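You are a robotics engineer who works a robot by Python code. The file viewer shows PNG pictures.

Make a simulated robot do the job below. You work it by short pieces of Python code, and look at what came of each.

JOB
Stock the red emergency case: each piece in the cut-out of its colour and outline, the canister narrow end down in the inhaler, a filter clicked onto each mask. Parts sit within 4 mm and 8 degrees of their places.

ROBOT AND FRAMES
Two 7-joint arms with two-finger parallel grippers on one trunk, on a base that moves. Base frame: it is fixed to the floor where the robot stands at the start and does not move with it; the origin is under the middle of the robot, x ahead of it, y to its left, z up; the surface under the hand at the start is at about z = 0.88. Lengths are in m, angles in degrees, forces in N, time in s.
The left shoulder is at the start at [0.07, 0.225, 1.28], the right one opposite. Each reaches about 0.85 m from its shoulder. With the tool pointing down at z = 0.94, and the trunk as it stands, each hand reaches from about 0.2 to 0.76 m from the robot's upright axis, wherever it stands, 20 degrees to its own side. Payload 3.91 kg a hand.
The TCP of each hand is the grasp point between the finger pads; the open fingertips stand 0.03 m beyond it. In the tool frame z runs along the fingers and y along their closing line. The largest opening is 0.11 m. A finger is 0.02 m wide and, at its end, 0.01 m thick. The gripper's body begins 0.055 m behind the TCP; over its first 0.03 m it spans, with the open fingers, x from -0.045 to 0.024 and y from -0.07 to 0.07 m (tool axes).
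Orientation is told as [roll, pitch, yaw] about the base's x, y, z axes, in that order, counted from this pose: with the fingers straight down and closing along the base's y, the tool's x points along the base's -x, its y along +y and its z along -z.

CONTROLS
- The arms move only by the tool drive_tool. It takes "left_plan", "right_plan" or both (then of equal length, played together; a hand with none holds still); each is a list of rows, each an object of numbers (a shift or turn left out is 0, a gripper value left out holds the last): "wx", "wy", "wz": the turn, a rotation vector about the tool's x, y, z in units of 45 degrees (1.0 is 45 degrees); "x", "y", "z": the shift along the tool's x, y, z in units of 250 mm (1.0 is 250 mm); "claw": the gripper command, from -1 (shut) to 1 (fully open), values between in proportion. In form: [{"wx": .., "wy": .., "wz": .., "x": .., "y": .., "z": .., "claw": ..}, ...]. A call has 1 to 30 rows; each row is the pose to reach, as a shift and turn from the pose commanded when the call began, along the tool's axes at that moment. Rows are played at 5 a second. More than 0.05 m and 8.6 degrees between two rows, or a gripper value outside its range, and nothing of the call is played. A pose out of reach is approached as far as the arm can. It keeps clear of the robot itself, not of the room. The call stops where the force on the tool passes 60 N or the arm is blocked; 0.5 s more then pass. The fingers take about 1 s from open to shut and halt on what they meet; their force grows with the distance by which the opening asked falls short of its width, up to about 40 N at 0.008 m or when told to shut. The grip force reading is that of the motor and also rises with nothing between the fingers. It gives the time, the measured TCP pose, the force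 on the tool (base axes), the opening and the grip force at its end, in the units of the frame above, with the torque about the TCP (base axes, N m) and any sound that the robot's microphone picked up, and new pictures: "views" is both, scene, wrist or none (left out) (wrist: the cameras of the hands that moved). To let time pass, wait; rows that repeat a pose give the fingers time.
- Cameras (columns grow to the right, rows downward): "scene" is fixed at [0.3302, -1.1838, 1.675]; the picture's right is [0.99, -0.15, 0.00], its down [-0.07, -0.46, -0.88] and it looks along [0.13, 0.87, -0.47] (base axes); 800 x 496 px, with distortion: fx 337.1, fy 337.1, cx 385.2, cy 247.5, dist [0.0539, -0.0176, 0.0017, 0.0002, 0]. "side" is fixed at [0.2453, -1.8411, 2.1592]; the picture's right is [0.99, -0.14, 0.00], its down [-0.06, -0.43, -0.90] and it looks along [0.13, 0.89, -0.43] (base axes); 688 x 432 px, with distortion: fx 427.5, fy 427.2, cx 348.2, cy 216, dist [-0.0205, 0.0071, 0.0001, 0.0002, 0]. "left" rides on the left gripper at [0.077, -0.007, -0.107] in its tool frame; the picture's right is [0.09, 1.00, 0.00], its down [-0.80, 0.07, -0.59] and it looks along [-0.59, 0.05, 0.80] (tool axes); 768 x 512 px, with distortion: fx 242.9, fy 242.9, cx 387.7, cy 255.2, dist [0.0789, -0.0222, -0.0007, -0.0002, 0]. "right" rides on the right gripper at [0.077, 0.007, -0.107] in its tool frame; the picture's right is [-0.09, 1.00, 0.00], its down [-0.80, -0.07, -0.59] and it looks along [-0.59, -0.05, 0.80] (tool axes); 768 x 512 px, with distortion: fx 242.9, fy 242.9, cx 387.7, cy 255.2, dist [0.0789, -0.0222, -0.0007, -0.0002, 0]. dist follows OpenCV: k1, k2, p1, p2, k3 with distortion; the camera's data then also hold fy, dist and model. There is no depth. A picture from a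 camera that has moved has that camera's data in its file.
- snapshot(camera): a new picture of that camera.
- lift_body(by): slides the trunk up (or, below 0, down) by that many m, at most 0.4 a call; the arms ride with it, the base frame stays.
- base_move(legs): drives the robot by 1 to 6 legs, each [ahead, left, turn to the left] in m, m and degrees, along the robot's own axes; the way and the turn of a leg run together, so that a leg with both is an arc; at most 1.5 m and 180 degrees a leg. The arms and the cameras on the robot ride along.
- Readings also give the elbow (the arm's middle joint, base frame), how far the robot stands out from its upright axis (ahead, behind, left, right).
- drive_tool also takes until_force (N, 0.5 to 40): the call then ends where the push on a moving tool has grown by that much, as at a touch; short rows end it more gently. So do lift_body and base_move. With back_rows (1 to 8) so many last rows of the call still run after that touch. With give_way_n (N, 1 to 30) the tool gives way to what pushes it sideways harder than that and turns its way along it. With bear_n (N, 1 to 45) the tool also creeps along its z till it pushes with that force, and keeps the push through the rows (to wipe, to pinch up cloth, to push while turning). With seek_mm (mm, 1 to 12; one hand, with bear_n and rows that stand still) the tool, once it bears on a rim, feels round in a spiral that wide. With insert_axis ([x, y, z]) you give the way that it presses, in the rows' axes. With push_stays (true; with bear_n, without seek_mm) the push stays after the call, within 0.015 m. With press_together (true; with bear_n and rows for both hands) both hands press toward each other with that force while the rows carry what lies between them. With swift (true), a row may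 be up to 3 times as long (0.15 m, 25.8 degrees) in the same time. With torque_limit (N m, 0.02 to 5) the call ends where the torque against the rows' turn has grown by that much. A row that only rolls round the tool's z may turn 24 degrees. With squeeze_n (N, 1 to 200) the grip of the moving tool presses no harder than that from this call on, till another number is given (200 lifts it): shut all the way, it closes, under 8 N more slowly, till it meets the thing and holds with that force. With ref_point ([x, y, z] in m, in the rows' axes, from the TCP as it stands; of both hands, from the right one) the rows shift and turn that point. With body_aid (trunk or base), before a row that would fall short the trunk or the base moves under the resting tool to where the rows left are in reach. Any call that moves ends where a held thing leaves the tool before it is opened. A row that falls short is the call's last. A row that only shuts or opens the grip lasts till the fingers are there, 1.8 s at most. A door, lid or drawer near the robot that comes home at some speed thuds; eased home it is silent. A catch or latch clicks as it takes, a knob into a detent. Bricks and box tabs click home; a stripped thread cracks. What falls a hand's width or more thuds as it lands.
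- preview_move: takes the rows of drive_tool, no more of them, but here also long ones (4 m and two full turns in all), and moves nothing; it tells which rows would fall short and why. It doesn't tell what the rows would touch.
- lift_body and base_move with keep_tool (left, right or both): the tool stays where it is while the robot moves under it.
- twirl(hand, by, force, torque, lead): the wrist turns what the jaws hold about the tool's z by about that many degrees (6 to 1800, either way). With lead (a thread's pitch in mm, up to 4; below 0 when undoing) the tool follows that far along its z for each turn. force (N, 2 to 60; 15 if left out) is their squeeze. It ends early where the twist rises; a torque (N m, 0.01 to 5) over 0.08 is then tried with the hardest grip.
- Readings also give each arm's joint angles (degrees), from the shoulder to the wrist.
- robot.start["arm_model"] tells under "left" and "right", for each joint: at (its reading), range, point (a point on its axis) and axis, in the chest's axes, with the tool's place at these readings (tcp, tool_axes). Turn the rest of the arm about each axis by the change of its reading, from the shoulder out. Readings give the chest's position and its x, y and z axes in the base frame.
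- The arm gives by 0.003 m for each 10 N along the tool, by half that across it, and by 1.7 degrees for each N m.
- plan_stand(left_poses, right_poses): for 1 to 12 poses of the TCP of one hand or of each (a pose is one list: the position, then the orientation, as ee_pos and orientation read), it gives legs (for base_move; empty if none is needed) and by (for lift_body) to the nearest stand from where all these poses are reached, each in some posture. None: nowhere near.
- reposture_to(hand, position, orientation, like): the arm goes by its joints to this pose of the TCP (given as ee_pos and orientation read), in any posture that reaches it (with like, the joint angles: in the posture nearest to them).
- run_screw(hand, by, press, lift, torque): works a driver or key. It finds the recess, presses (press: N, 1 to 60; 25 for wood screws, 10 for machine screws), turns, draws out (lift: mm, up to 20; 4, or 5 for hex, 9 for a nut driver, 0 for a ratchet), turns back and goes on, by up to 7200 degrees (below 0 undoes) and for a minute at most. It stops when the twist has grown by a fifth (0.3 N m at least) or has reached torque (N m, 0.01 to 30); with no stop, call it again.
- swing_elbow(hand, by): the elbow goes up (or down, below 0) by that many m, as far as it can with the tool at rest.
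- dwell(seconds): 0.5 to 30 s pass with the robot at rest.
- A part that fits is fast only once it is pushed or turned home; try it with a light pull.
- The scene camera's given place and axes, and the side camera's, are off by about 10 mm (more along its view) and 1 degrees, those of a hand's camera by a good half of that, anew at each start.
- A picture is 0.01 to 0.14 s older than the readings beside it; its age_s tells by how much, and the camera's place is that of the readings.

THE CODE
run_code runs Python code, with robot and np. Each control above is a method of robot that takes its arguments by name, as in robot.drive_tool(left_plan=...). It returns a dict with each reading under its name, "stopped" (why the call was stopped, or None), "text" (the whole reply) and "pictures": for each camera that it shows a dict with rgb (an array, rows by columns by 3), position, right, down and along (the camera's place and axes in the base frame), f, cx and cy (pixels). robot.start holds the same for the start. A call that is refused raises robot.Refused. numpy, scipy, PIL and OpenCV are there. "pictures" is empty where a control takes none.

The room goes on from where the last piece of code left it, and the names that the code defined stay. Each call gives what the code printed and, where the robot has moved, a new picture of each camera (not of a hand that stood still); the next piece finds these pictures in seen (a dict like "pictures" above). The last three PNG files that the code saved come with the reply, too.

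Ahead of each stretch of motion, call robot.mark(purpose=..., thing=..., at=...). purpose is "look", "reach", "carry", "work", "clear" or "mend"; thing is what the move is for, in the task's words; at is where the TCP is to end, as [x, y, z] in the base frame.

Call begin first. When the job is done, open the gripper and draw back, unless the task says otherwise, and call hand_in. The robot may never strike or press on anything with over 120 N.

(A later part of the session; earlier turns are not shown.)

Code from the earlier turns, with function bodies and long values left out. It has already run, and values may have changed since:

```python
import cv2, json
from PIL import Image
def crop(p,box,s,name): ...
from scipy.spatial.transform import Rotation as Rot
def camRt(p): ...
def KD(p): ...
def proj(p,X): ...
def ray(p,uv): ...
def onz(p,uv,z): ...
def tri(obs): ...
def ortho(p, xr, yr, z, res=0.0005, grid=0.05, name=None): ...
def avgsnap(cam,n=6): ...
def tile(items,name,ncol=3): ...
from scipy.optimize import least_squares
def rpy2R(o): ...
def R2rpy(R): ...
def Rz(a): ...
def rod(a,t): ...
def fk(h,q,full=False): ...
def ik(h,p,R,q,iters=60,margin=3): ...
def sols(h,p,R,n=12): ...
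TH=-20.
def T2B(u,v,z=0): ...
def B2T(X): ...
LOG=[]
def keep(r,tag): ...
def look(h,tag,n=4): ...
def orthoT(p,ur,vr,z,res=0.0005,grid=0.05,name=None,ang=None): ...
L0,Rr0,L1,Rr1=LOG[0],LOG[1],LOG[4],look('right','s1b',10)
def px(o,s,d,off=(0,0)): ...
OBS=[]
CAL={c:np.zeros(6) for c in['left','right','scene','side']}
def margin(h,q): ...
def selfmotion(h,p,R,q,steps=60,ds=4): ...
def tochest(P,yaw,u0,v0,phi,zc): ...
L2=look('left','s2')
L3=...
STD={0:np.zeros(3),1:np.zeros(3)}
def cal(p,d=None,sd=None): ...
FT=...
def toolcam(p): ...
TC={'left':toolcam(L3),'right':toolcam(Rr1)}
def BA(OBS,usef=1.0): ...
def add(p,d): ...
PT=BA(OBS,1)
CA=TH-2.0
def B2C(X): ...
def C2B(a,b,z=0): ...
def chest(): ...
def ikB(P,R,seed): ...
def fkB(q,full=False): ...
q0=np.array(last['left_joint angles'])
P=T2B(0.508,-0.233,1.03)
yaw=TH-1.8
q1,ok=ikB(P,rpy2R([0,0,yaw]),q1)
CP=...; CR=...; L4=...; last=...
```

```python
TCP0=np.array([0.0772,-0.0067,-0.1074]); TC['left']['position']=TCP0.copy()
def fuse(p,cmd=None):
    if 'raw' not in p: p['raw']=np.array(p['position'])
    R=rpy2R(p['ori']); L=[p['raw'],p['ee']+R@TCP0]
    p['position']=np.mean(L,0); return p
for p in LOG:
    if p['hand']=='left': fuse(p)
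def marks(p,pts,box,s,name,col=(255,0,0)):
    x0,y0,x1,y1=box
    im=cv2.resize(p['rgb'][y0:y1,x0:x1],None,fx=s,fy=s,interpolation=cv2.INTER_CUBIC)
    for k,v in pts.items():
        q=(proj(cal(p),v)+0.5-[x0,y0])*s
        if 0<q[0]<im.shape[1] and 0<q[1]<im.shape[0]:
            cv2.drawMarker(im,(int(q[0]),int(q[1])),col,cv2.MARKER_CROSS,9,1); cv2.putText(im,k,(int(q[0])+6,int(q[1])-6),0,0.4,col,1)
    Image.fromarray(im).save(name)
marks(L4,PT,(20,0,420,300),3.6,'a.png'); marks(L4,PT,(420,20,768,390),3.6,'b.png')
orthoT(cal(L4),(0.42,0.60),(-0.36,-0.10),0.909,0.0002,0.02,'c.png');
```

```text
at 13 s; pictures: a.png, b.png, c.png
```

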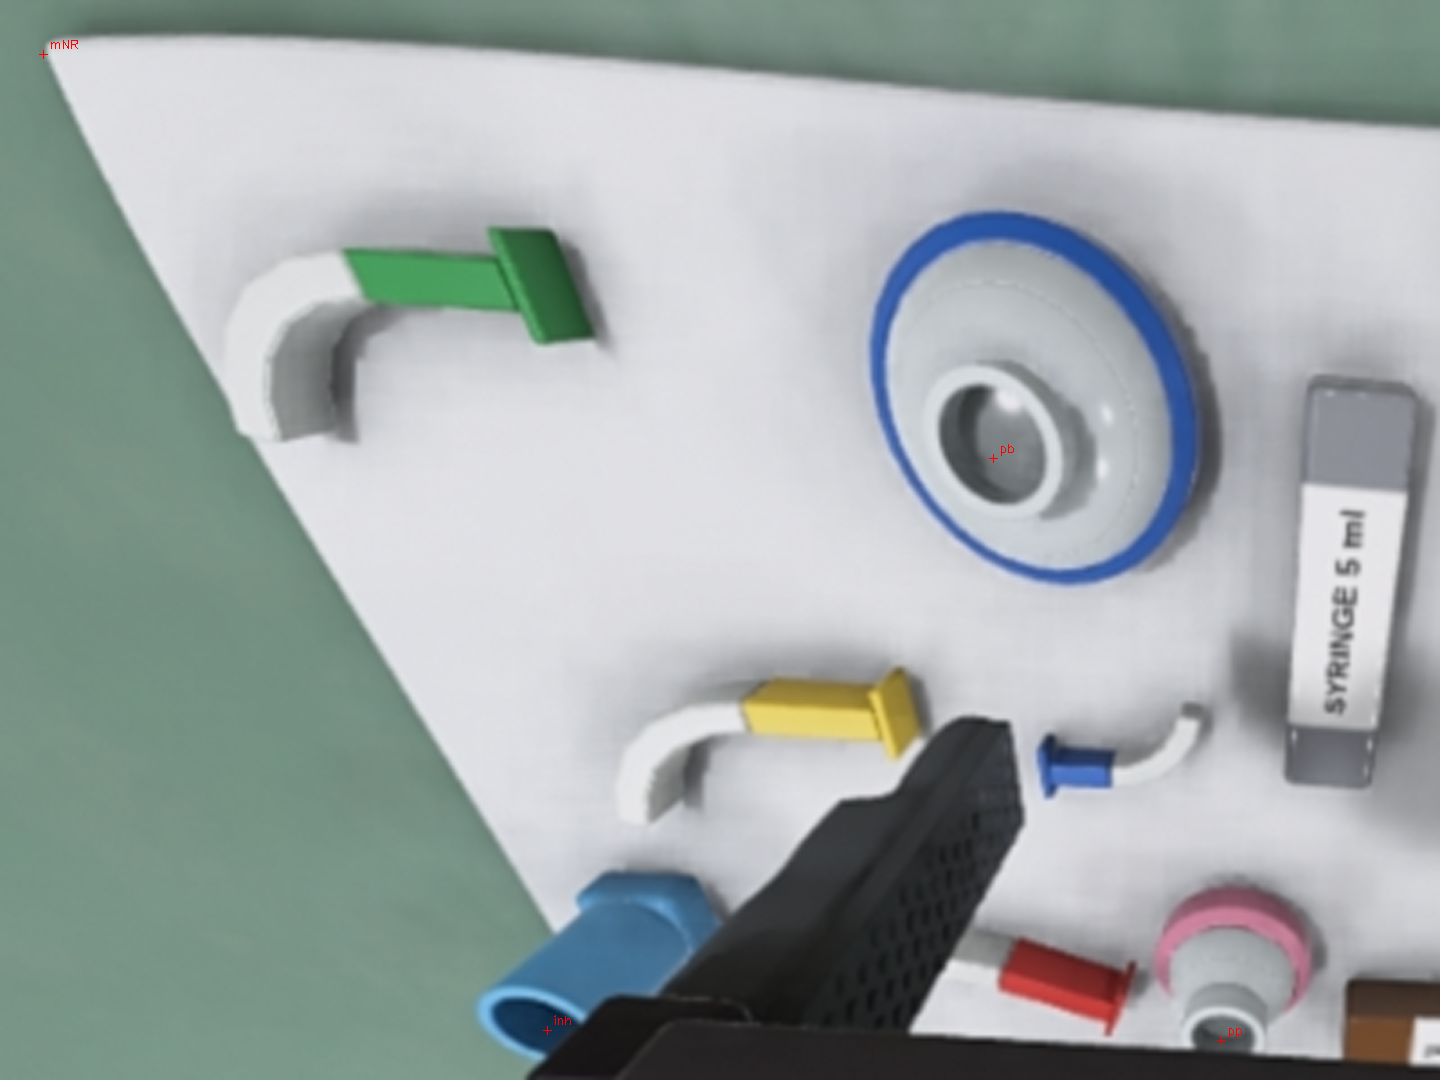

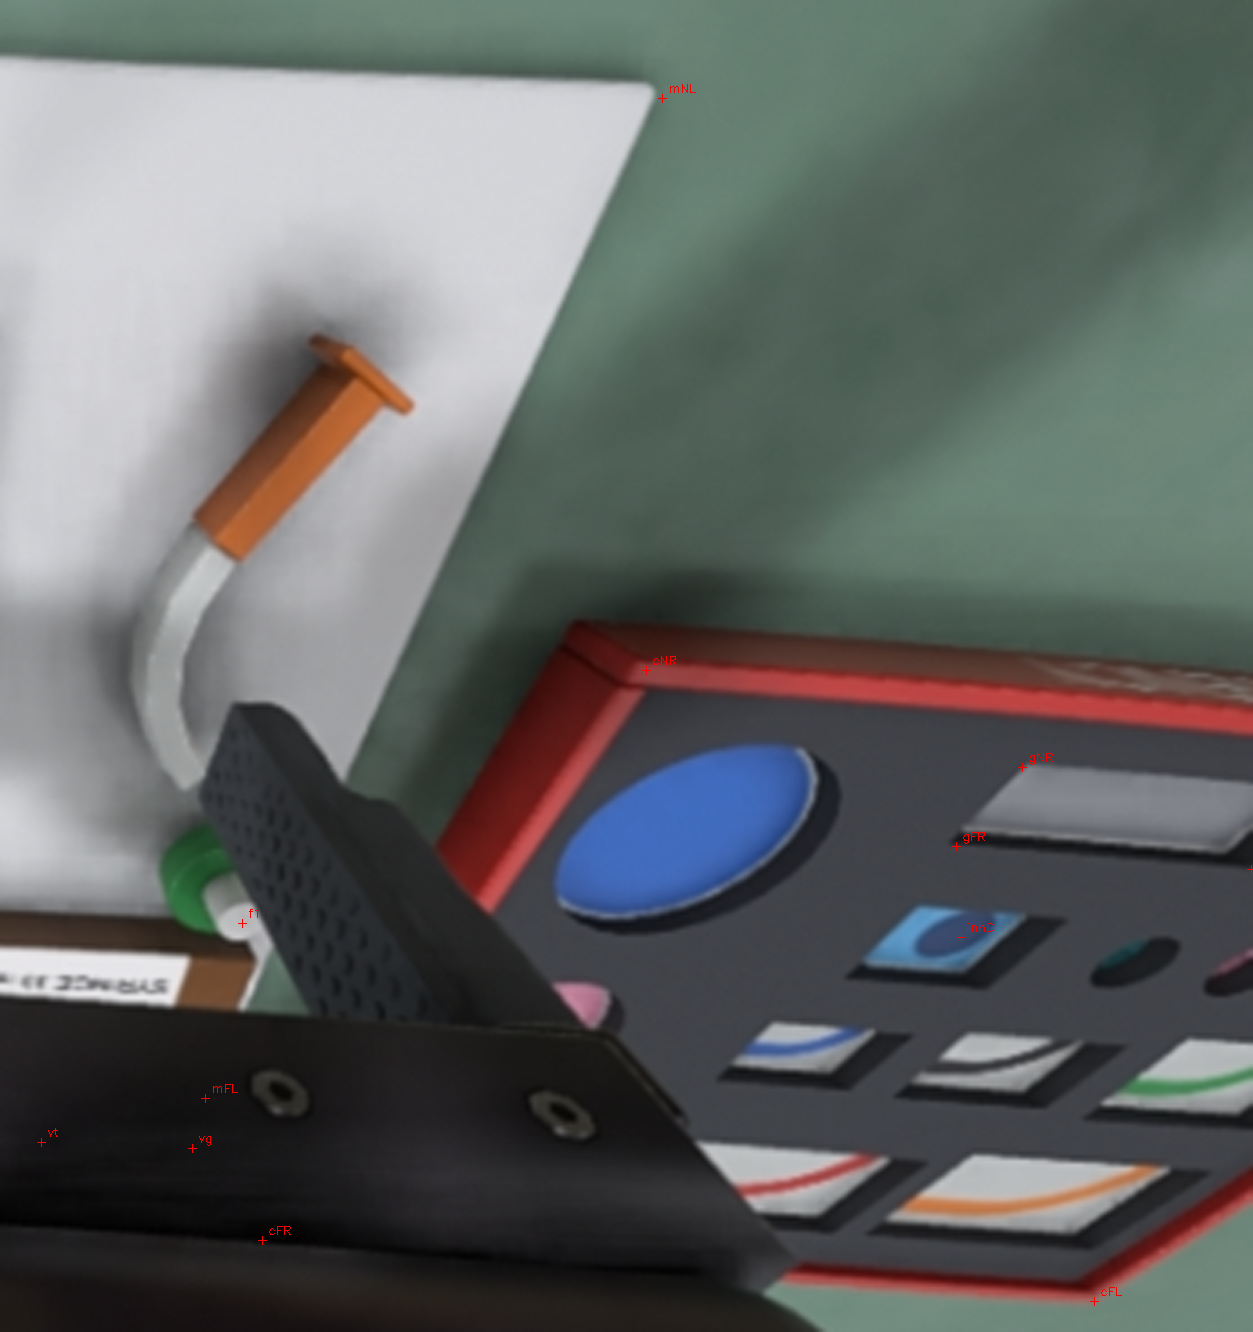

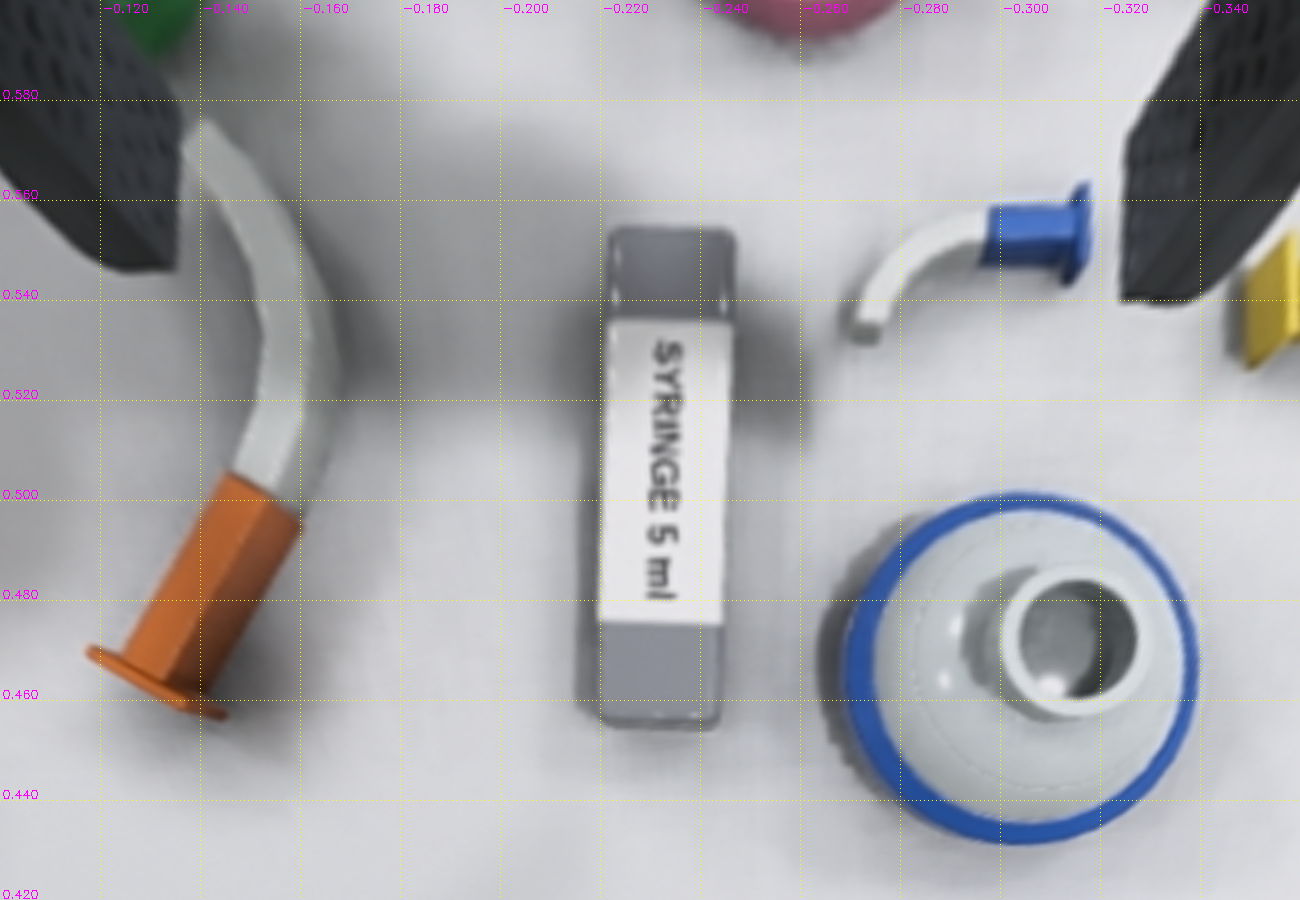

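```python
add(L4,px((20,0),3.6,dict(mNR=(42,38),pb=(994,444),pp=(1223,1038))))
add(L4,px((420,20),3.6,dict(mNL=(658,85),cNR=(641,660),cFL=(1092,1302),f1=(236,920),gNR=(1028,765),gFR=(947,844))))
def cal(p,d=None,sd=None,e=None):
    d=CAL[p['hand']] if d is None else d
    R,c=camRt(p); q=dict(p)
    c=c+R.T@d[:3]; R2=Rot.from_rotvec(d[3:]).as_matrix()@R
    if 'stand' in p:
        s=(STD if sd is None else sd)[p['stand']]; M=Rz(np.degrees(s[2]))
        c=M@c+[s[0],s[1],0]; R2=R2@M.T
    e=p.get('e') if e is None else e
    if e is not None:
        c=c+e[:3]; R2=R2@Rot.from_rotvec(e[3:]).as_matrix().T
    q['position']=c; q['right'],q['down'],q['along']=R2
    return q
def BA(OBS,usef=1.0):
    names=sorted({k for p,o in OBS for k in o})
    X0=np.array([tri([(cal(p),o[k]) for p,o in OBS if k in o])[0] for k in names])
    cs=list(CAL); n=len(OBS)
    def f(x):
        D={c:x[6*i:6*i+6] for i,c in enumerate(cs)}; sd={0:x[24:27],1:x[27:30]}; g=x[30:33]; E=x[33:33+6*n].reshape(-1,6); X=x[33+6*n:].reshape(-1,3); r=[]
        for (p,o),e in zip(OBS,E):
            ks=list(o); r.append(((proj(cal(p,D[p['hand']],sd,e),X[[names.index(k) for k in ks]])-np.array([o[k] for k in ks]))/0.4).ravel())
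            r.append(e/np.r_[[0.0006]*3,[0.0015]*3])
        for c in cs:
            s=1 if c in('scene','side') else 0.55
            r.append(D[c]/(s*np.r_[0.008,0.008,0.014,[np.radians(0.8)]*3]))
        r.append(x[24:30]/np.array([0.01,0.01,0.01]*2))
        T=np.array([[sx*(0.01+g[0]),sy*(0.055+g[1]),0.03+g[2]] for sy in(-1,1) for sx in(1,-1)])
        r.append(g/[0.001,0.003,0.001])
        for h in FT: r.append(usef*(proj(cal(TC[h],D[h],None,np.zeros(6)),T)-FT[h]).ravel()/0.7)
        P=dict(zip(names,X))
        for gg in(['mNL','mNR','mFL','mFR'],['cNL','cNR','cFL','cFR'],['f1','f2'],['vg','vt','vpu','vpk'],[a+b for a in'gb' for b in('NL','NR','FL','FR')]):
            z=np.array([P[k][2] for k in gg]); r.append((z-z.mean())/0.0003)
        return np.concatenate(r)
    s=least_squares(f,np.r_[np.concatenate([CAL[c] for c in cs]),STD[0],STD[1],0,0,0,np.zeros(6*n),X0.ravel()],loss='soft_l1',x_scale='jac',max_nfev=25)
    for i,c in enumerate(cs): CAL[c]=s.x[6*i:6*i+6]; print(c,(CAL[c][:3]*1000).round(1),np.degrees(CAL[c][3:]).round(2))
    STD[0]=s.x[24:27];STD[1]=s.x[27:30]; print('stand',(s.x[24:30]*1000).round(1),'finger',(s.x[30:33]*1000).round(1))
    for (p,o),e in zip(OBS,s.x[33:33+6*n].reshape(-1,6)): p['e']=e; print(p.get('tag'),(e*1000).round(1))
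    print('rms',np.sqrt(np.mean(s.fun**2)))
    return dict(zip(names,s.x[33+6*n:].reshape(-1,3)))
PT=BA(OBS)
for k,v in PT.items(): print(k,B2T(v).round(4))
orthoT(cal(L4),(0.42,0.60),(-0.36,-0.10),0.909,0.0002,0.02,'c.png');

CY=yaw  # commanded yaw (base frame, unwrapped)
CL=1.0
def g2c(g): return float(np.clip(g/0.055-1,-1,1))
def mkrows(poses):
    rows=[]
    for P,R,c in poses:
        d=CR.T@(np.asarray(P)-CP)/0.25; w=np.degrees(Rot.from_matrix(CR.T@R).as_rotvec())/45
        rows.append(dict(x=float(d[0]),y=float(d[1]),z=float(d[2]),wx=float(w[0]),wy=float(w[1]),wz=float(w[2]),claw=float(c)))
    return rows
def status(r=None):
    r=r or last
    e=np.array(r['left_ee_pos'])
    print('t',r['t'],'stop',r['stopped'],'T',B2T(e).round(4),'err mm',(B2T(e-CP)*1000).round(1),'ori',r['left_orientation'],'cy',round(CY,1),'F',r['left_contact_force'],'gap',r['left_finger_gap'],'grip',r['left_grasp_force'],'q',r['left_joint angles'],'zc',r['chest position'][2])
    ex=[l for l in r['text'].split('\n') if not l.startswith(('t:','left_','right_','trunk','robot x','stands','chest'))]
    if ex: print('   ',ex)
def run(poses,**kw):
    # poses: (P, yaw, claw)
    global last,CP,CR,CY,CL
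    rows=mkrows([(P,rpy2R([0,0,y]),c) for P,y,c in poses])
    last=robot.drive_tool(left_plan=rows,**kw)
    if last['stopped'] is None:
        CP=np.array(poses[-1][0],float); CY=poses[-1][1]; CR=rpy2R([0,0,CY]); CL=poses[-1][2]
    else:
        CP=np.array(last['left_ee_pos']); CR=rpy2R(last['left_orientation']); y=last['left_orientation'][2]
        CY=y+360*round((poses[-1][1]-y)/360)
    status(); return last['stopped']
def prev(poses):
    print(robot.preview_move(left_plan=mkrows([(P,rpy2R([0,0,y]),c) for P,y,c in poses]))['text'])
def line(P,y=None,c=None,n=None,step=0.025,start=None,cend=0.6):
    P0,y0,c0=start or (CP,CY,CL); y=y0 if y is None else y; c=c0 if c is None else c
    n=n or int(max(2,np.ceil(np.linalg.norm(np.array(P)-P0)/step*1.3),np.ceil(abs(y-y0)/5)))
    o=[]
    for i in range(1,n+1):
        t=i/n; s=0.5*(t+t*t*(3-2*t)) if n>2 else t
        s=s+0.35*s*(1-s)
        sl=min(1,s*1.5)   # sideways correction is done early
        Q=P0+(np.array(P)-P0)*[sl,sl,s]
        o.append((Q,y0+(y-y0)*sl,c0+(c-c0)*min(1,t/cend)))
    return o
def arc(P1,y1,zt,c1=None,up=0.04,dn=0.0,via=None,vmax=0.047):
    # rise 'up' straight, sweep over at height zt, end at P1 (last 'dn' straight down)
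    P0=CP.copy(); P1=np.array(P1,float); c1=CL if c1 is None else c1
    a=P0+[0,0,up]; b=P1+[0,0,dn]
    D=np.linalg.norm((P1-P0)[:2]); pts=[];S_=[]
    for t in np.linspace(0,1,20,endpoint=False): pts.append(P0+(a-P0)*t);S_.append(0)
    for t in np.linspace(0,1,300):
        s=t*t*(3-2*t); xy=a[:2]+(b[:2]-a[:2])*s
        if via is not None: xy=xy+4*s*(1-s)*np.array(via[:2])
        k0=min(1,t/0.25); k1=min(1,(1-t)/0.25)
        z=zt-(zt-a[2])*(1-k0)**2-(zt-b[2])*(1-k1)**2
        pts.append(np.r_[xy,z]);S_.append(s)
    for t in np.linspace(0,1,21)[1:]: pts.append(b+(P1-b)*t);S_.append(1)
    pts=np.array(pts);S_=np.array(S_); Y=CY+(y1-CY)*S_
    m=np.r_[0,np.cumsum(np.maximum(np.linalg.norm(np.diff(pts,axis=0),axis=1)/vmax,np.abs(np.diff(Y))/8.4))]+np.arange(len(Y))*1e-9
    L=m[-1]; n=int(np.ceil(L+0.9)); w=np.ones(n); w[0]=0.55; w[-1]=0.55
    ms=np.cumsum(w)/w.sum()*L
    return [(np.array([np.interp(x,m,pts[:,j]) for j in range(3)]),float(np.interp(x,m,Y)),CL+(c1-CL)*float(np.clip((np.interp(x,m,S_)-0.1)/0.4,0,1))) for x in ms]
def hold(c,n=1,start=None):
    P0,y0,c0=start or (CP,CY,CL); return [(np.array(P0),y0,c)]*n
```

```text
left [-1.7  1.2  1.6] [0.24 0.45 0.05]
right [5.5 0.6 9.5] [ 0.07 -0.15 -0.38]
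scene [-4.9  4.3  8.2] [0.34 1.13 0.42]
side [1.3 5.3 3.4] [ 0.63  0.39 -0.18]
stand [-1.3 -0.1  1.6 -0.6  0.   2. ] finger [-0.7  1.  -0.2]
None [-0.   0.  -0.  -0.1  0.   0.2]
None [ 0.  -0.  -0.  -0.1  0.1  0. ]
start [-0.1 -0.1  0.4 -0.  -0.6 -0.6]
start [ 0.1  0.1  0.5 -0.2 -0.2  0.6]
s1b [-0.1 -0.1 -0.2  0.2 -0.  -0.5]
s1b [ 0.1  0.1 -0.3  0.7  0.1  0.5]
s2 [-0.2  0.1  0.   0.4  0.6  0. ]
s3 [-0.1 -0.1 -0.2 -0.5  0.5 -0. ]
gray hover [ 0.3 -0.  -0.1  0.  -0.   0.1]
rms 0.5940448853930341
bFL [0.6005 0.3399 0.9024]
bFR [0.5951 0.2131 0.9024]
bNL [0.5687 0.3412 0.9023]
bNR [0.564  0.2135 0.9022]
cFL [0.8373 0.3523 0.9089]
cFR [ 0.8232 -0.0415  0.9089]
cNL [0.5435 0.3607 0.9089]
cNR [ 0.5291 -0.0324  0.909 ]
can [ 0.7175 -0.3336  0.9441]
f1 [ 0.6115 -0.1195  0.9262]
f2 [ 0.7223 -0.3774  0.9263]
gFL [0.5906 0.1995 0.9022]
gFR [0.5864 0.0975 0.9024]
gNL [0.5617 0.2003 0.9024]
gNR [0.5581 0.099  0.9023]
inh [ 0.6247 -0.4546  0.9472]
inhC [0.6292 0.1407 0.8945]
mFL [ 0.7514 -0.0811  0.8854]
mFR [ 0.7543 -0.4979  0.8854]
mNL [ 0.4136 -0.0814  0.8853]
mNR [ 0.4156 -0.5002  0.8853]
pb [ 0.4678 -0.3049  0.9368]
pp [ 0.6297 -0.2627  0.9372]
vg [ 0.7167 -0.11    0.9358]
vpk [ 0.7182 -0.2776  0.9359]
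vpu [ 0.7177 -0.2218  0.9359]
vt [ 0.7174 -0.1658  0.9359]
at 13 s; pictures: c.png
```

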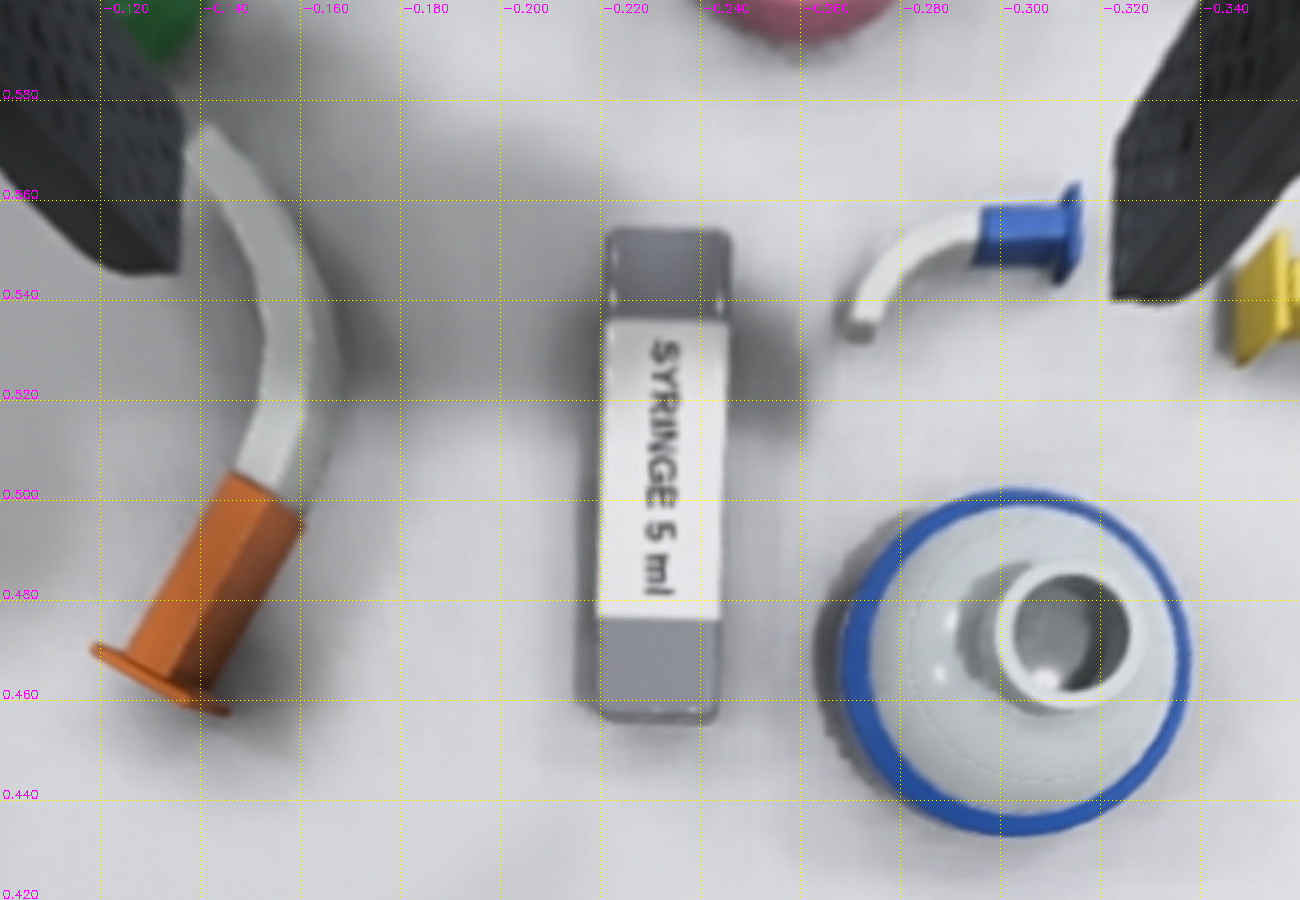

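```python
P=T2B(0.5065,-0.2325,0.927)
robot.mark(purpose='reach',thing='grey syringe pack',at=P.tolist())
st=run(line(P,TH-1.4,g2c(0.043),n=6))
L5=look('left','gray down')
if not st:
    run(hold(-1),squeeze_n=15)
    L6=look('left','gray held')
    tile([(L5,(290,110,500,310),4),(L6,(290,110,500,310),4)],'a.png',2)
```

```text
t 14.8 stop None T [ 0.5055 -0.2323  0.9268] err mm [-1.   0.2 -0.2] ori [0.2, -0.1, -21.5] cy -21.4 F [-1.2, -0.2, 0.2] gap 0.0429 grip 0.1 q [-18.3, -3.0, 9.5, 111.4, 1.6, -92.9, 42.1] zc 1.4093
    ["left joints allow a turn about the tool's z of: [130.0, -180.0]"]
pic 9 left gray down
t 16.9 stop None T [ 0.5056 -0.2324  0.9269] err mm [-0.9  0.1 -0.1] ori [-0.1, 0.2, -21.4] cy -21.4 F [0.1, 0.7, 1.0] gap 0.0253 grip 12.4 q [-18.3, -3.4, 9.9, 111.5, 1.6, -92.8, 41.7] zc 1.4093
    ["left joints allow a turn about the tool's z of: [130.0, -180.0]"]
pic 10 left gray held
at 17 s; pictures: scene, left, side, a.png
```

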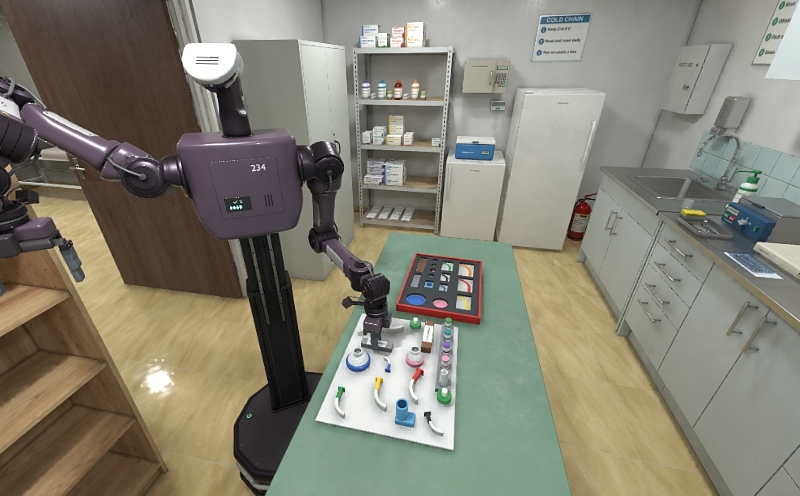

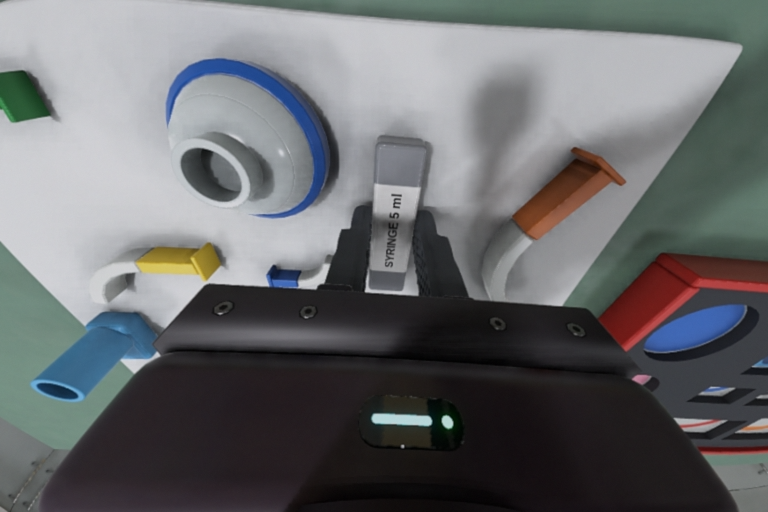

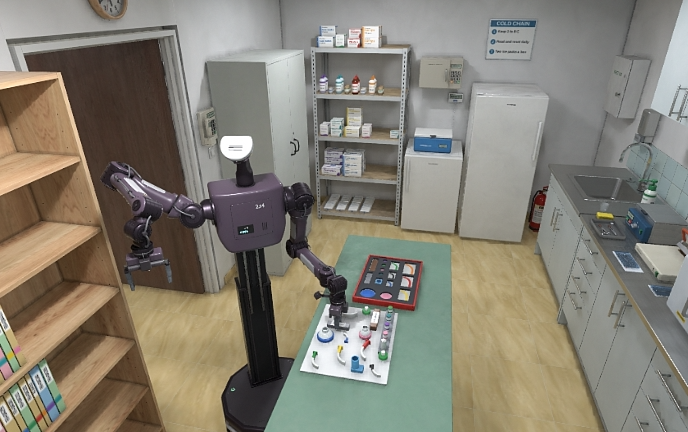

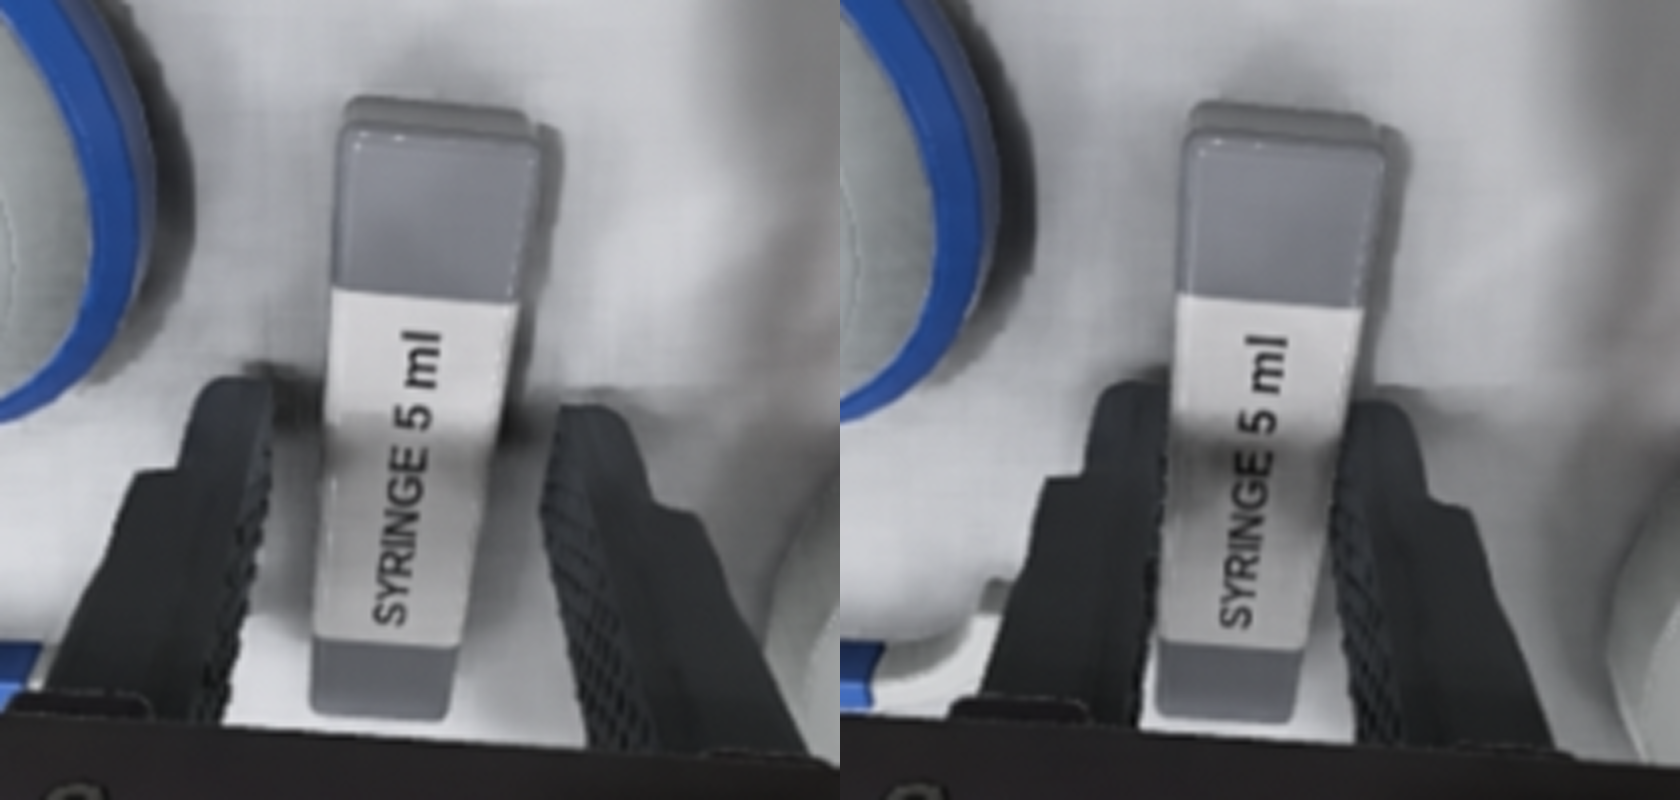

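```python
def bodyshift(p,ref):
    o=[]
    for cx,cy in((223,308),(308,312),(498,324),(576,329),(400,420),(448,422)):
        a=cv2.cvtColor(ref['rgb'],7).astype(np.float32); b=cv2.cvtColor(p['rgb'],7).astype(np.float32)
        w=34 if cx==400 else 12
        t=cv2.resize(a[cy-10:cy+11,cx-w:cx+w+1],None,fx=8,fy=8,interpolation=cv2.INTER_CUBIC); im=cv2.resize(b[cy-14:cy+15,cx-w-4:cx+w+5],None,fx=8,fy=8,interpolation=cv2.INTER_CUBIC)
        m=cv2.matchTemplate(im,t,cv2.TM_CCOEFF_NORMED); j=np.unravel_index(m.argmax(),m.shape); o.append((j[1]/8-4,j[0]/8-4))
    return o
for i,p in enumerate(LOG):
    if p['hand']=='left': fuse(p); print(i,p['tag'],bodyshift(p,L3))
marks(L5,PT,(0,0,400,420),3.2,'a.png'); marks(L5,PT,(400,20,768,470),3.0,'b.png')
tile([(L5,(335,190,455,260),10),(L4,(365,95,425,225),6)],'c.png',1)
```

```text
0 start [(np.float64(-0.75), np.float64(-0.125)), (np.float64(-0.375), np.float64(-0.125)), (np.float64(-0.5), np.float64(-0.25)), (np.float64(-0.5), np.float64(-0.125)), (np.float64(0.0), np.float64(0.0)), (np.float64(0.0), np.float64(0.0))]
2 s1 [(np.float64(-0.625), np.float64(0.0)), (np.float64(-0.375), np.float64(0.0)), (np.float64(-0.375), np.float64(-0.125)), (np.float64(-0.25), np.float64(0.0)), (np.float64(0.0), np.float64(0.0)), (np.float64(0.0), np.float64(0.0))]
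4 s1b [(np.float64(-0.625), np.float64(0.0)), (np.float64(-0.375), np.float64(0.0)), (np.float64(-0.5), np.float64(-0.125)), (np.float64(-0.25), np.float64(0.0)), (np.float64(0.0), np.float64(0.0)), (np.float64(0.0), np.float64(0.0))]
6 s2 [(np.float64(0.0), np.float64(0.0)), (np.float64(0.0), np.float64(0.0)), (np.float64(0.0), np.float64(0.0)), (np.float64(0.0), np.float64(0.0)), (np.float64(0.0), np.float64(0.0)), (np.float64(0.0), np.float64(0.0))]
7 s3 [(np.float64(0.0), np.float64(0.0)), (np.float64(0.0), np.float64(0.0)), (np.float64(0.0), np.float64(0.0)), (np.float64(0.0), np.float64(0.0)), (np.float64(0.0), np.float64(0.0)), (np.float64(0.0), np.float64(0.0))]
8 gray hover [(np.float64(-0.375), np.float64(0.0)), (np.float64(-0.25), np.float64(0.0)), (np.float64(-0.25), np.float64(-0.25)), (np.float64(-0.25), np.float64(0.0)), (np.float64(0.0), np.float64(0.0)), (np.float64(0.0), np.float64(0.0))]
9 gray down [(np.float64(-0.375), np.float64(0.0)), (np.float64(-0.25), np.float64(0.125)), (np.float64(-0.25), np.float64(-0.25)), (np.float64(-0.25), np.float64(0.0)), (np.float64(-0.125), np.float64(0.0)), (np.float64(0.0), np.float64(0.0))]
10 gray held [(np.float64(-0.375), np.float64(0.0)), (np.float64(-0.25), np.float64(0.0)), (np.float64(-0.25), np.float64(-0.25)), (np.float64(-0.25), np.float64(0.0)), (np.float64(-0.125), np.float64(0.0)), (np.float64(0.0), np.float64(0.0))]
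at 17 s; pictures: a.png, b.png, c.png
```

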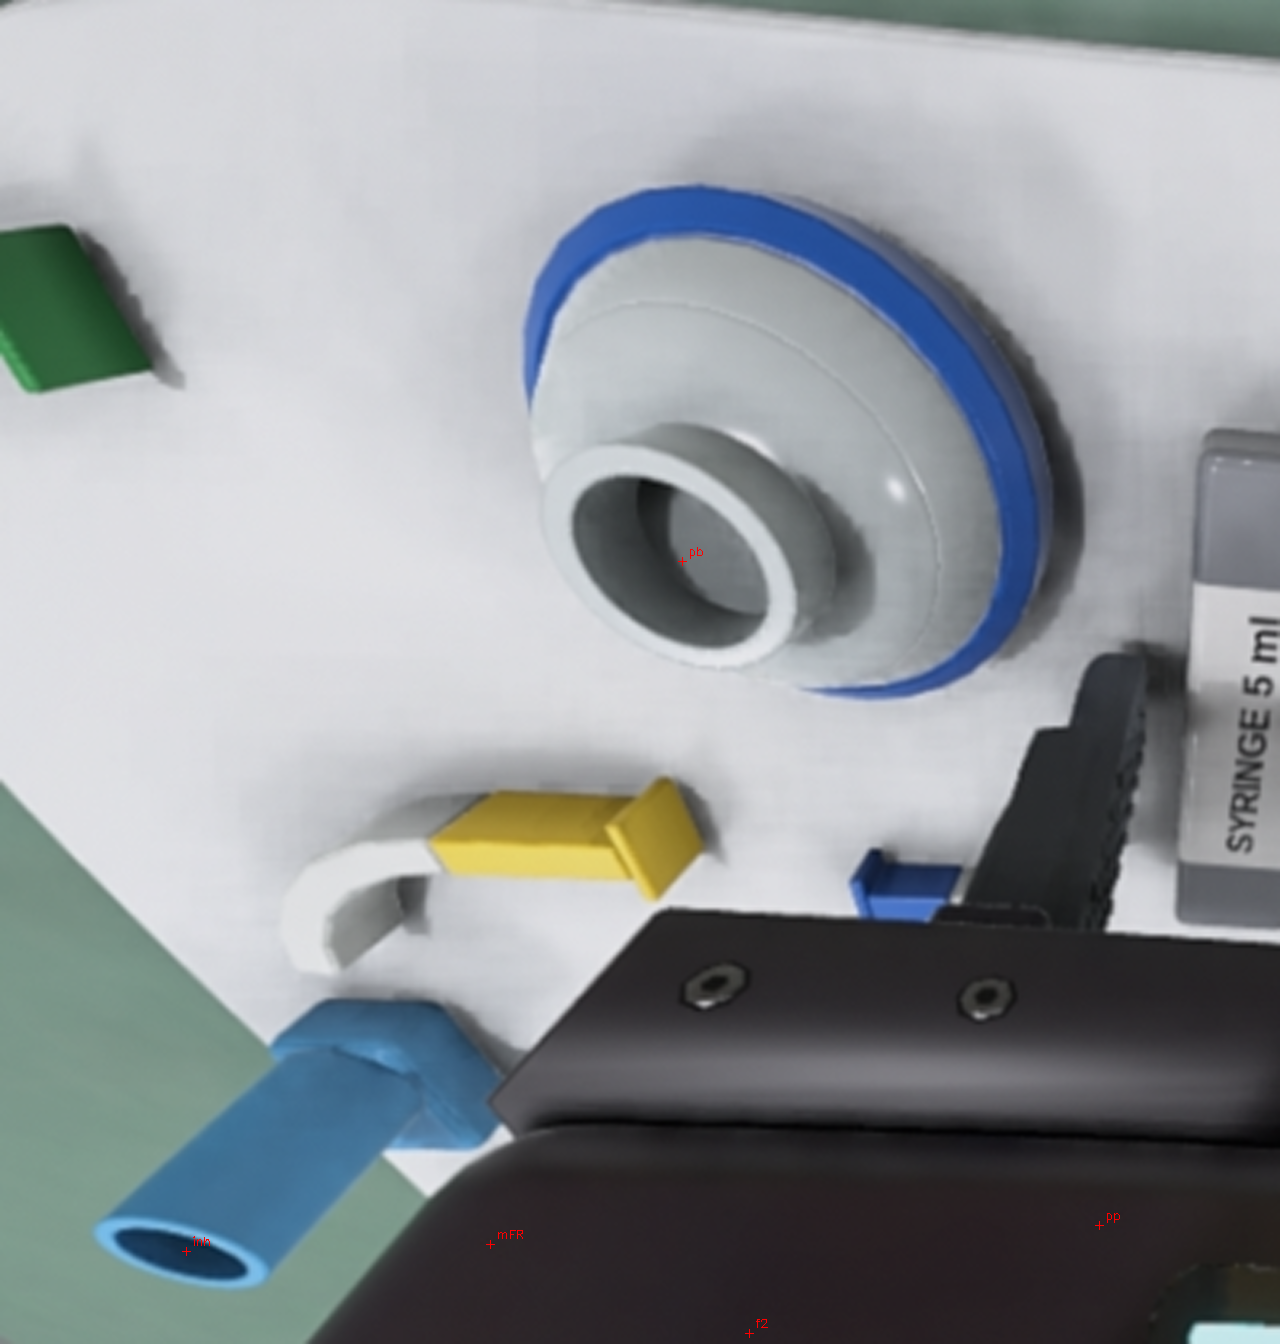

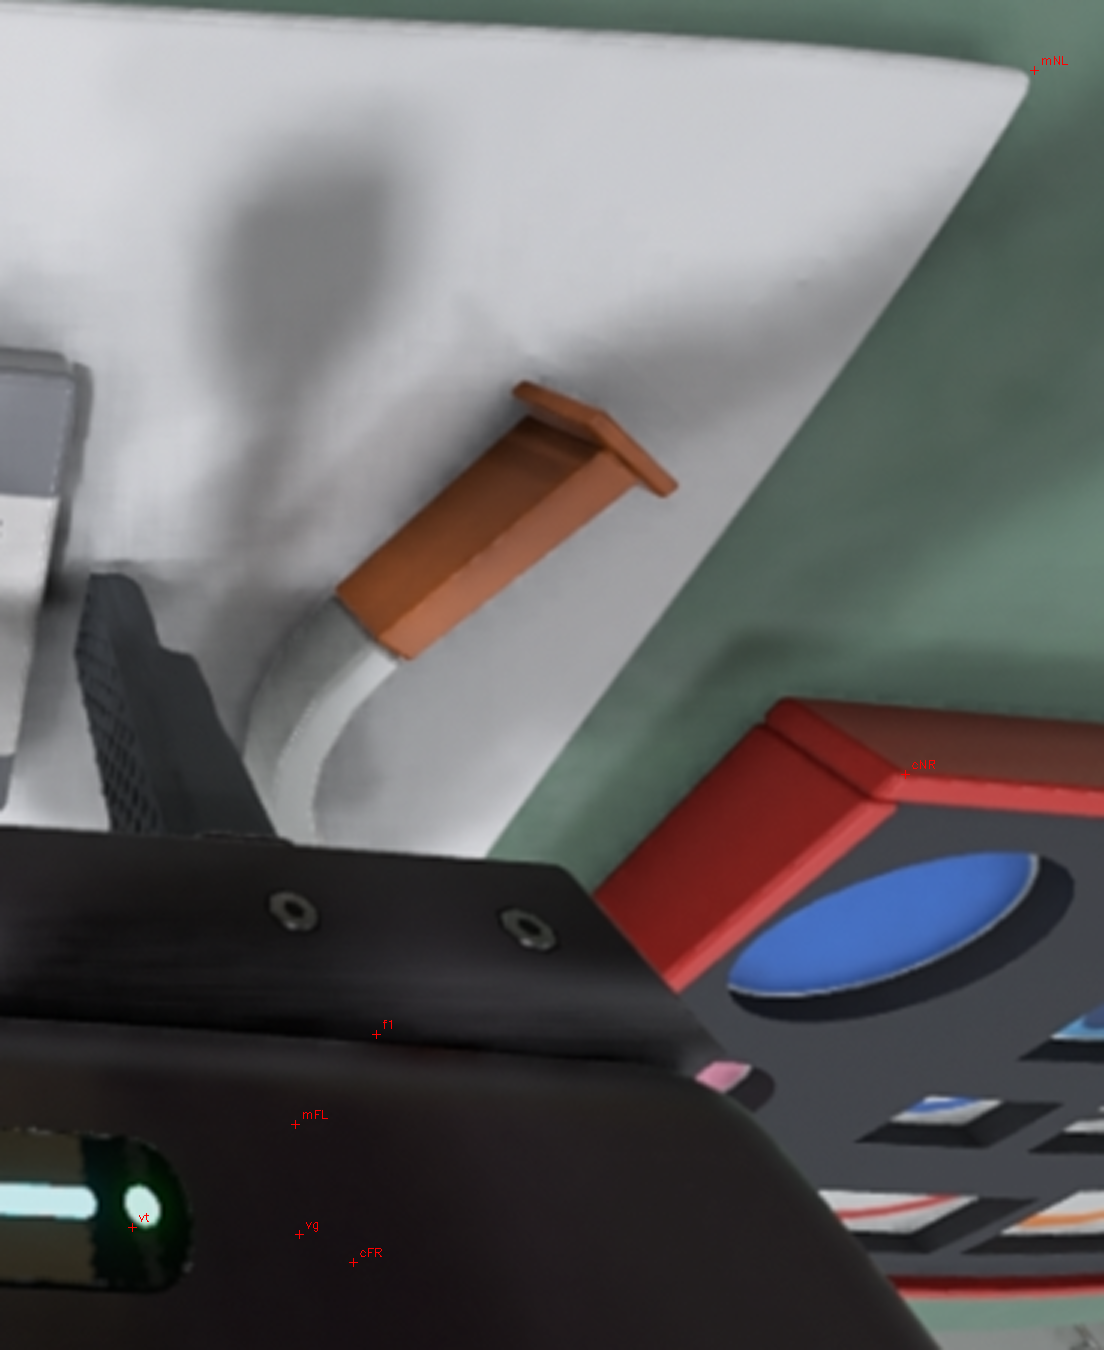

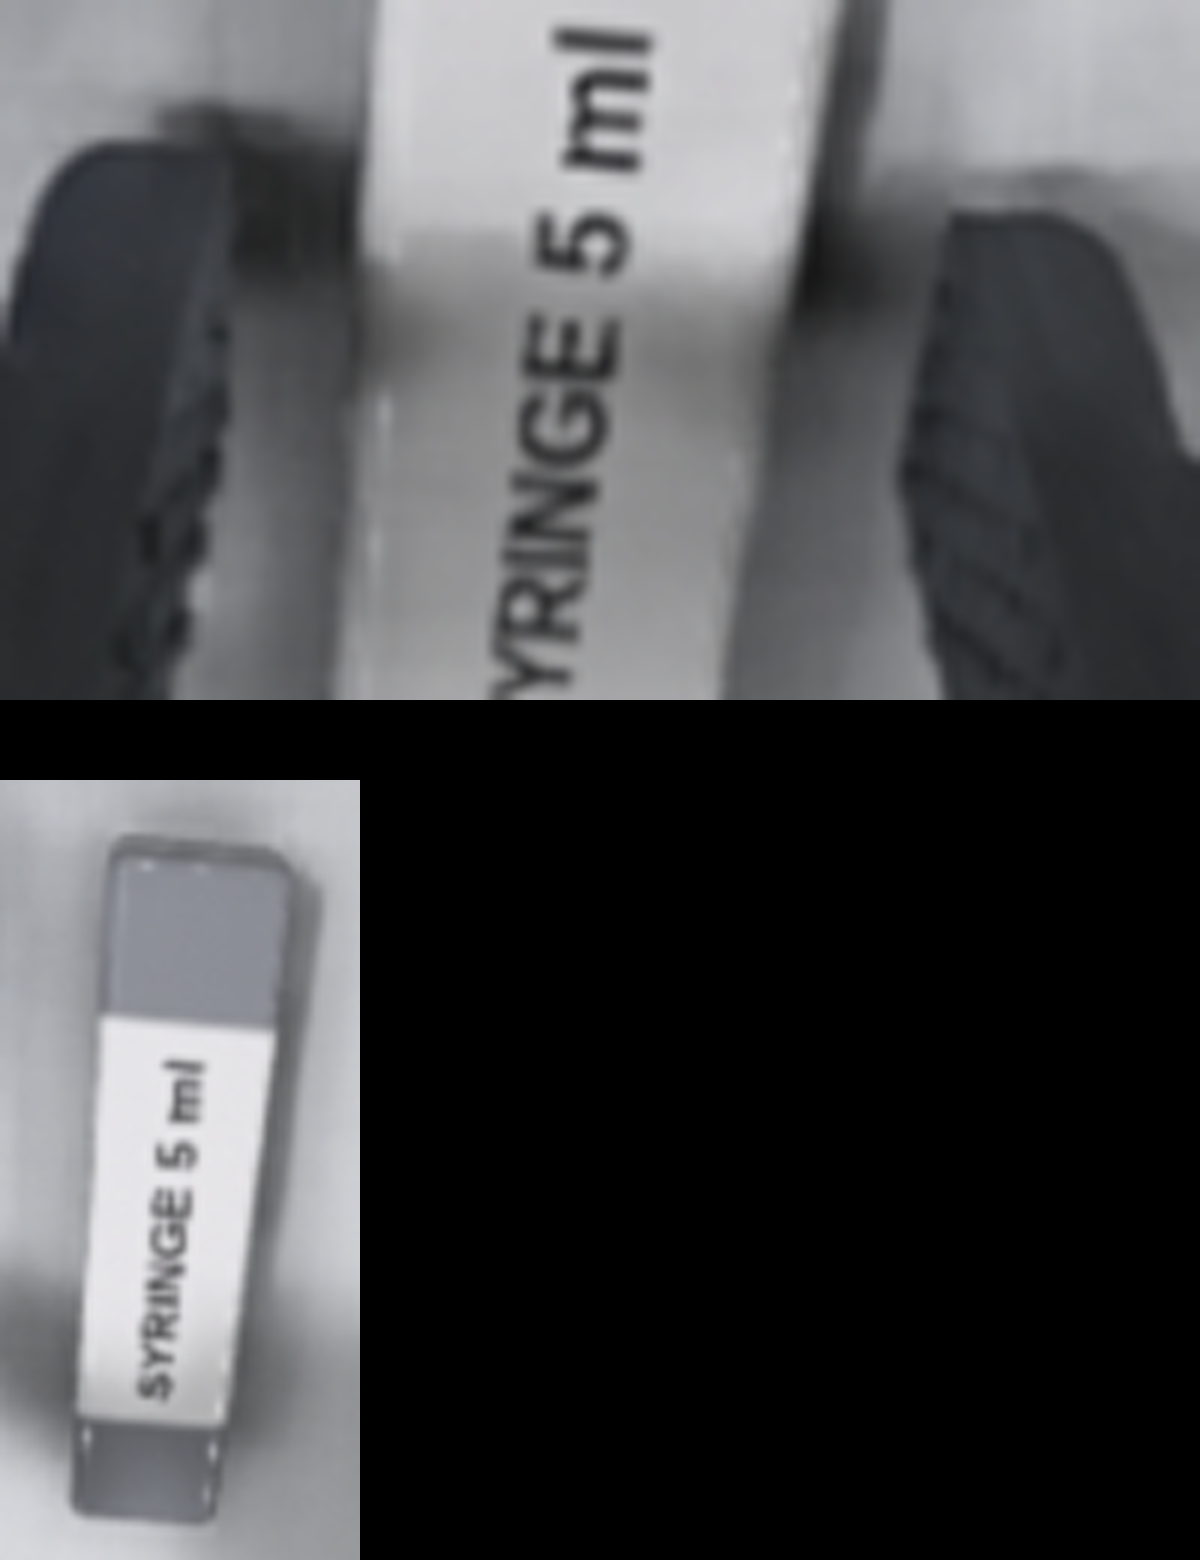

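```python
add(L5,px((0,0),3.2,dict(pb=(676,562),inh=(182,1252)))); add(L5,px((400,20),3.0,dict(mNL=(1034,74),cNR=(903,772))))
FT2=np.array([[357.3,204.3],[357.4,231],[429.3,210.6],[424.2,237.5]])
def fingerres(D,g,hands=('left','right')):
    r=[]
    for h,gap,ob in(('left',0.11,FT['left']),('right',0.11,FT['right']),('left',0.0429,FT2)):
        if h not in hands: continue
        T=np.array([[sx*(0.01+g[0]),sy*(gap/2+g[1]),0.03+g[2]] for sy in(-1,1) for sx in(1,-1)])
        r.append((proj(cal(TC[h],D[h],None,np.zeros(6)),T)-ob).ravel()/0.4)
    r.append(g/[0.001,0.001,0.0003])
    return np.concatenate(r)
def BA(OBS):
    names=sorted({k for p,o in OBS for k in o})
    X0=np.array([tri([(cal(p),o[k]) for p,o in OBS if k in o])[0] for k in names])
    cs=list(CAL); n=len(OBS)
    def f(x):
        D={c:x[6*i:6*i+6] for i,c in enumerate(cs)}; sd={0:x[24:27],1:x[27:30]}; g=x[30:33]; E=x[33:33+6*n].reshape(-1,6); X=x[33+6*n:].reshape(-1,3); r=[]
        for (p,o),e in zip(OBS,E):
            ks=list(o); r.append(((proj(cal(p,D[p['hand']],sd,e),X[[names.index(k) for k in ks]])-np.array([o[k] for k in ks]))/0.5).ravel())
            r.append(e/np.r_[[0.0006]*3,[0.0015]*3])
        for c in cs:
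            s=1 if c in('scene','side') else 0.55
            r.append(D[c]/(s*np.r_[0.008,0.008,0.014,[np.radians(0.8)]*3]))
        r.append(x[24:30]/np.array([0.01,0.01,0.01]*2)); r.append(fingerres(D,g))
        P=dict(zip(names,X))
        for gg in(['mNL','mNR','mFL','mFR'],['cNL','cNR','cFL','cFR'],['f1','f2'],['vg','vt','vpu','vpk'],[a+b for a in'gb' for b in('NL','NR','FL','FR')]):
            z=np.array([P[k][2] for k in gg]); r.append((z-z.mean())/0.0003)
        return np.concatenate(r)
    s=least_squares(f,np.r_[np.concatenate([CAL[c] for c in cs]),STD[0],STD[1],0,0,0,np.zeros(6*n),X0.ravel()],loss='soft_l1',x_scale='jac',max_nfev=25)
    for i,c in enumerate(cs): CAL[c]=s.x[6*i:6*i+6]; print(c,(CAL[c][:3]*1000).round(1),np.degrees(CAL[c][3:]).round(2))
    STD[0]=s.x[24:27];STD[1]=s.x[27:30]; print('stand',(s.x[24:30]*1000).round(1),'finger',(s.x[30:33]*1000).round(1))
    for (p,o),e in zip(OBS,s.x[33:33+6*n].reshape(-1,6)): p['e']=e
    print('rms',np.sqrt(np.mean(s.fun**2)),fingerres(CAL,s.x[30:33]).round(1))
    return dict(zip(names,s.x[33+6*n:].reshape(-1,3)))
PT=BA(OBS)
for k in('mNL','pb','cNR','gNR','gFL','inhC'): print(k,B2T(PT[k]).round(4))
g=np.mean([PT[k] for k in('gNR','gNL','gFR','gFL')],0); print(B2C(g))
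Pg=np.r_[g[:2],0.965]
pl=arc(Pg,CA+90,1.0,up=0.03,dn=0.0); print(len(pl)); prev(pl)
```

```text
left [-1.6  1.1  3. ] [0.23 0.47 0.03]
right [ 5.5  0.3 10.9] [ 0.07 -0.14 -0.4 ]
scene [-5.   5.   8.4] [0.37 1.09 0.38]
side [0.3 4.9 3.3] [ 0.68  0.34 -0.2 ]
stand [-1.1 -0.3  1.1 -0.5 -0.1  1.8] finger [-0.7  0.5 -0. ]
rms 0.5285703836372133 [ 0.3 -0.8 -0.3 -0.7  0.   0.2  0.7 -0.3 -0.4 -0.7  1.5  0.  -0.6 -0.4
  0.2  1.4  0.1  1.9 -0.6  1.6  0.3  0.7 -0.4 -2.  -0.7  0.5 -0.1]
mNL [ 0.4146 -0.0815  0.8843]
pb [ 0.4684 -0.3053  0.9358]
cNR [ 0.5295 -0.0327  0.9072]
gNR [0.559  0.0987 0.9008]
gFL [0.5916 0.1992 0.9008]
inhC [0.6302 0.1404 0.8931]
[0.56960503 0.16879166 0.90086708]
13
every row is in reach
at 17 s; pictures: scene, side
```

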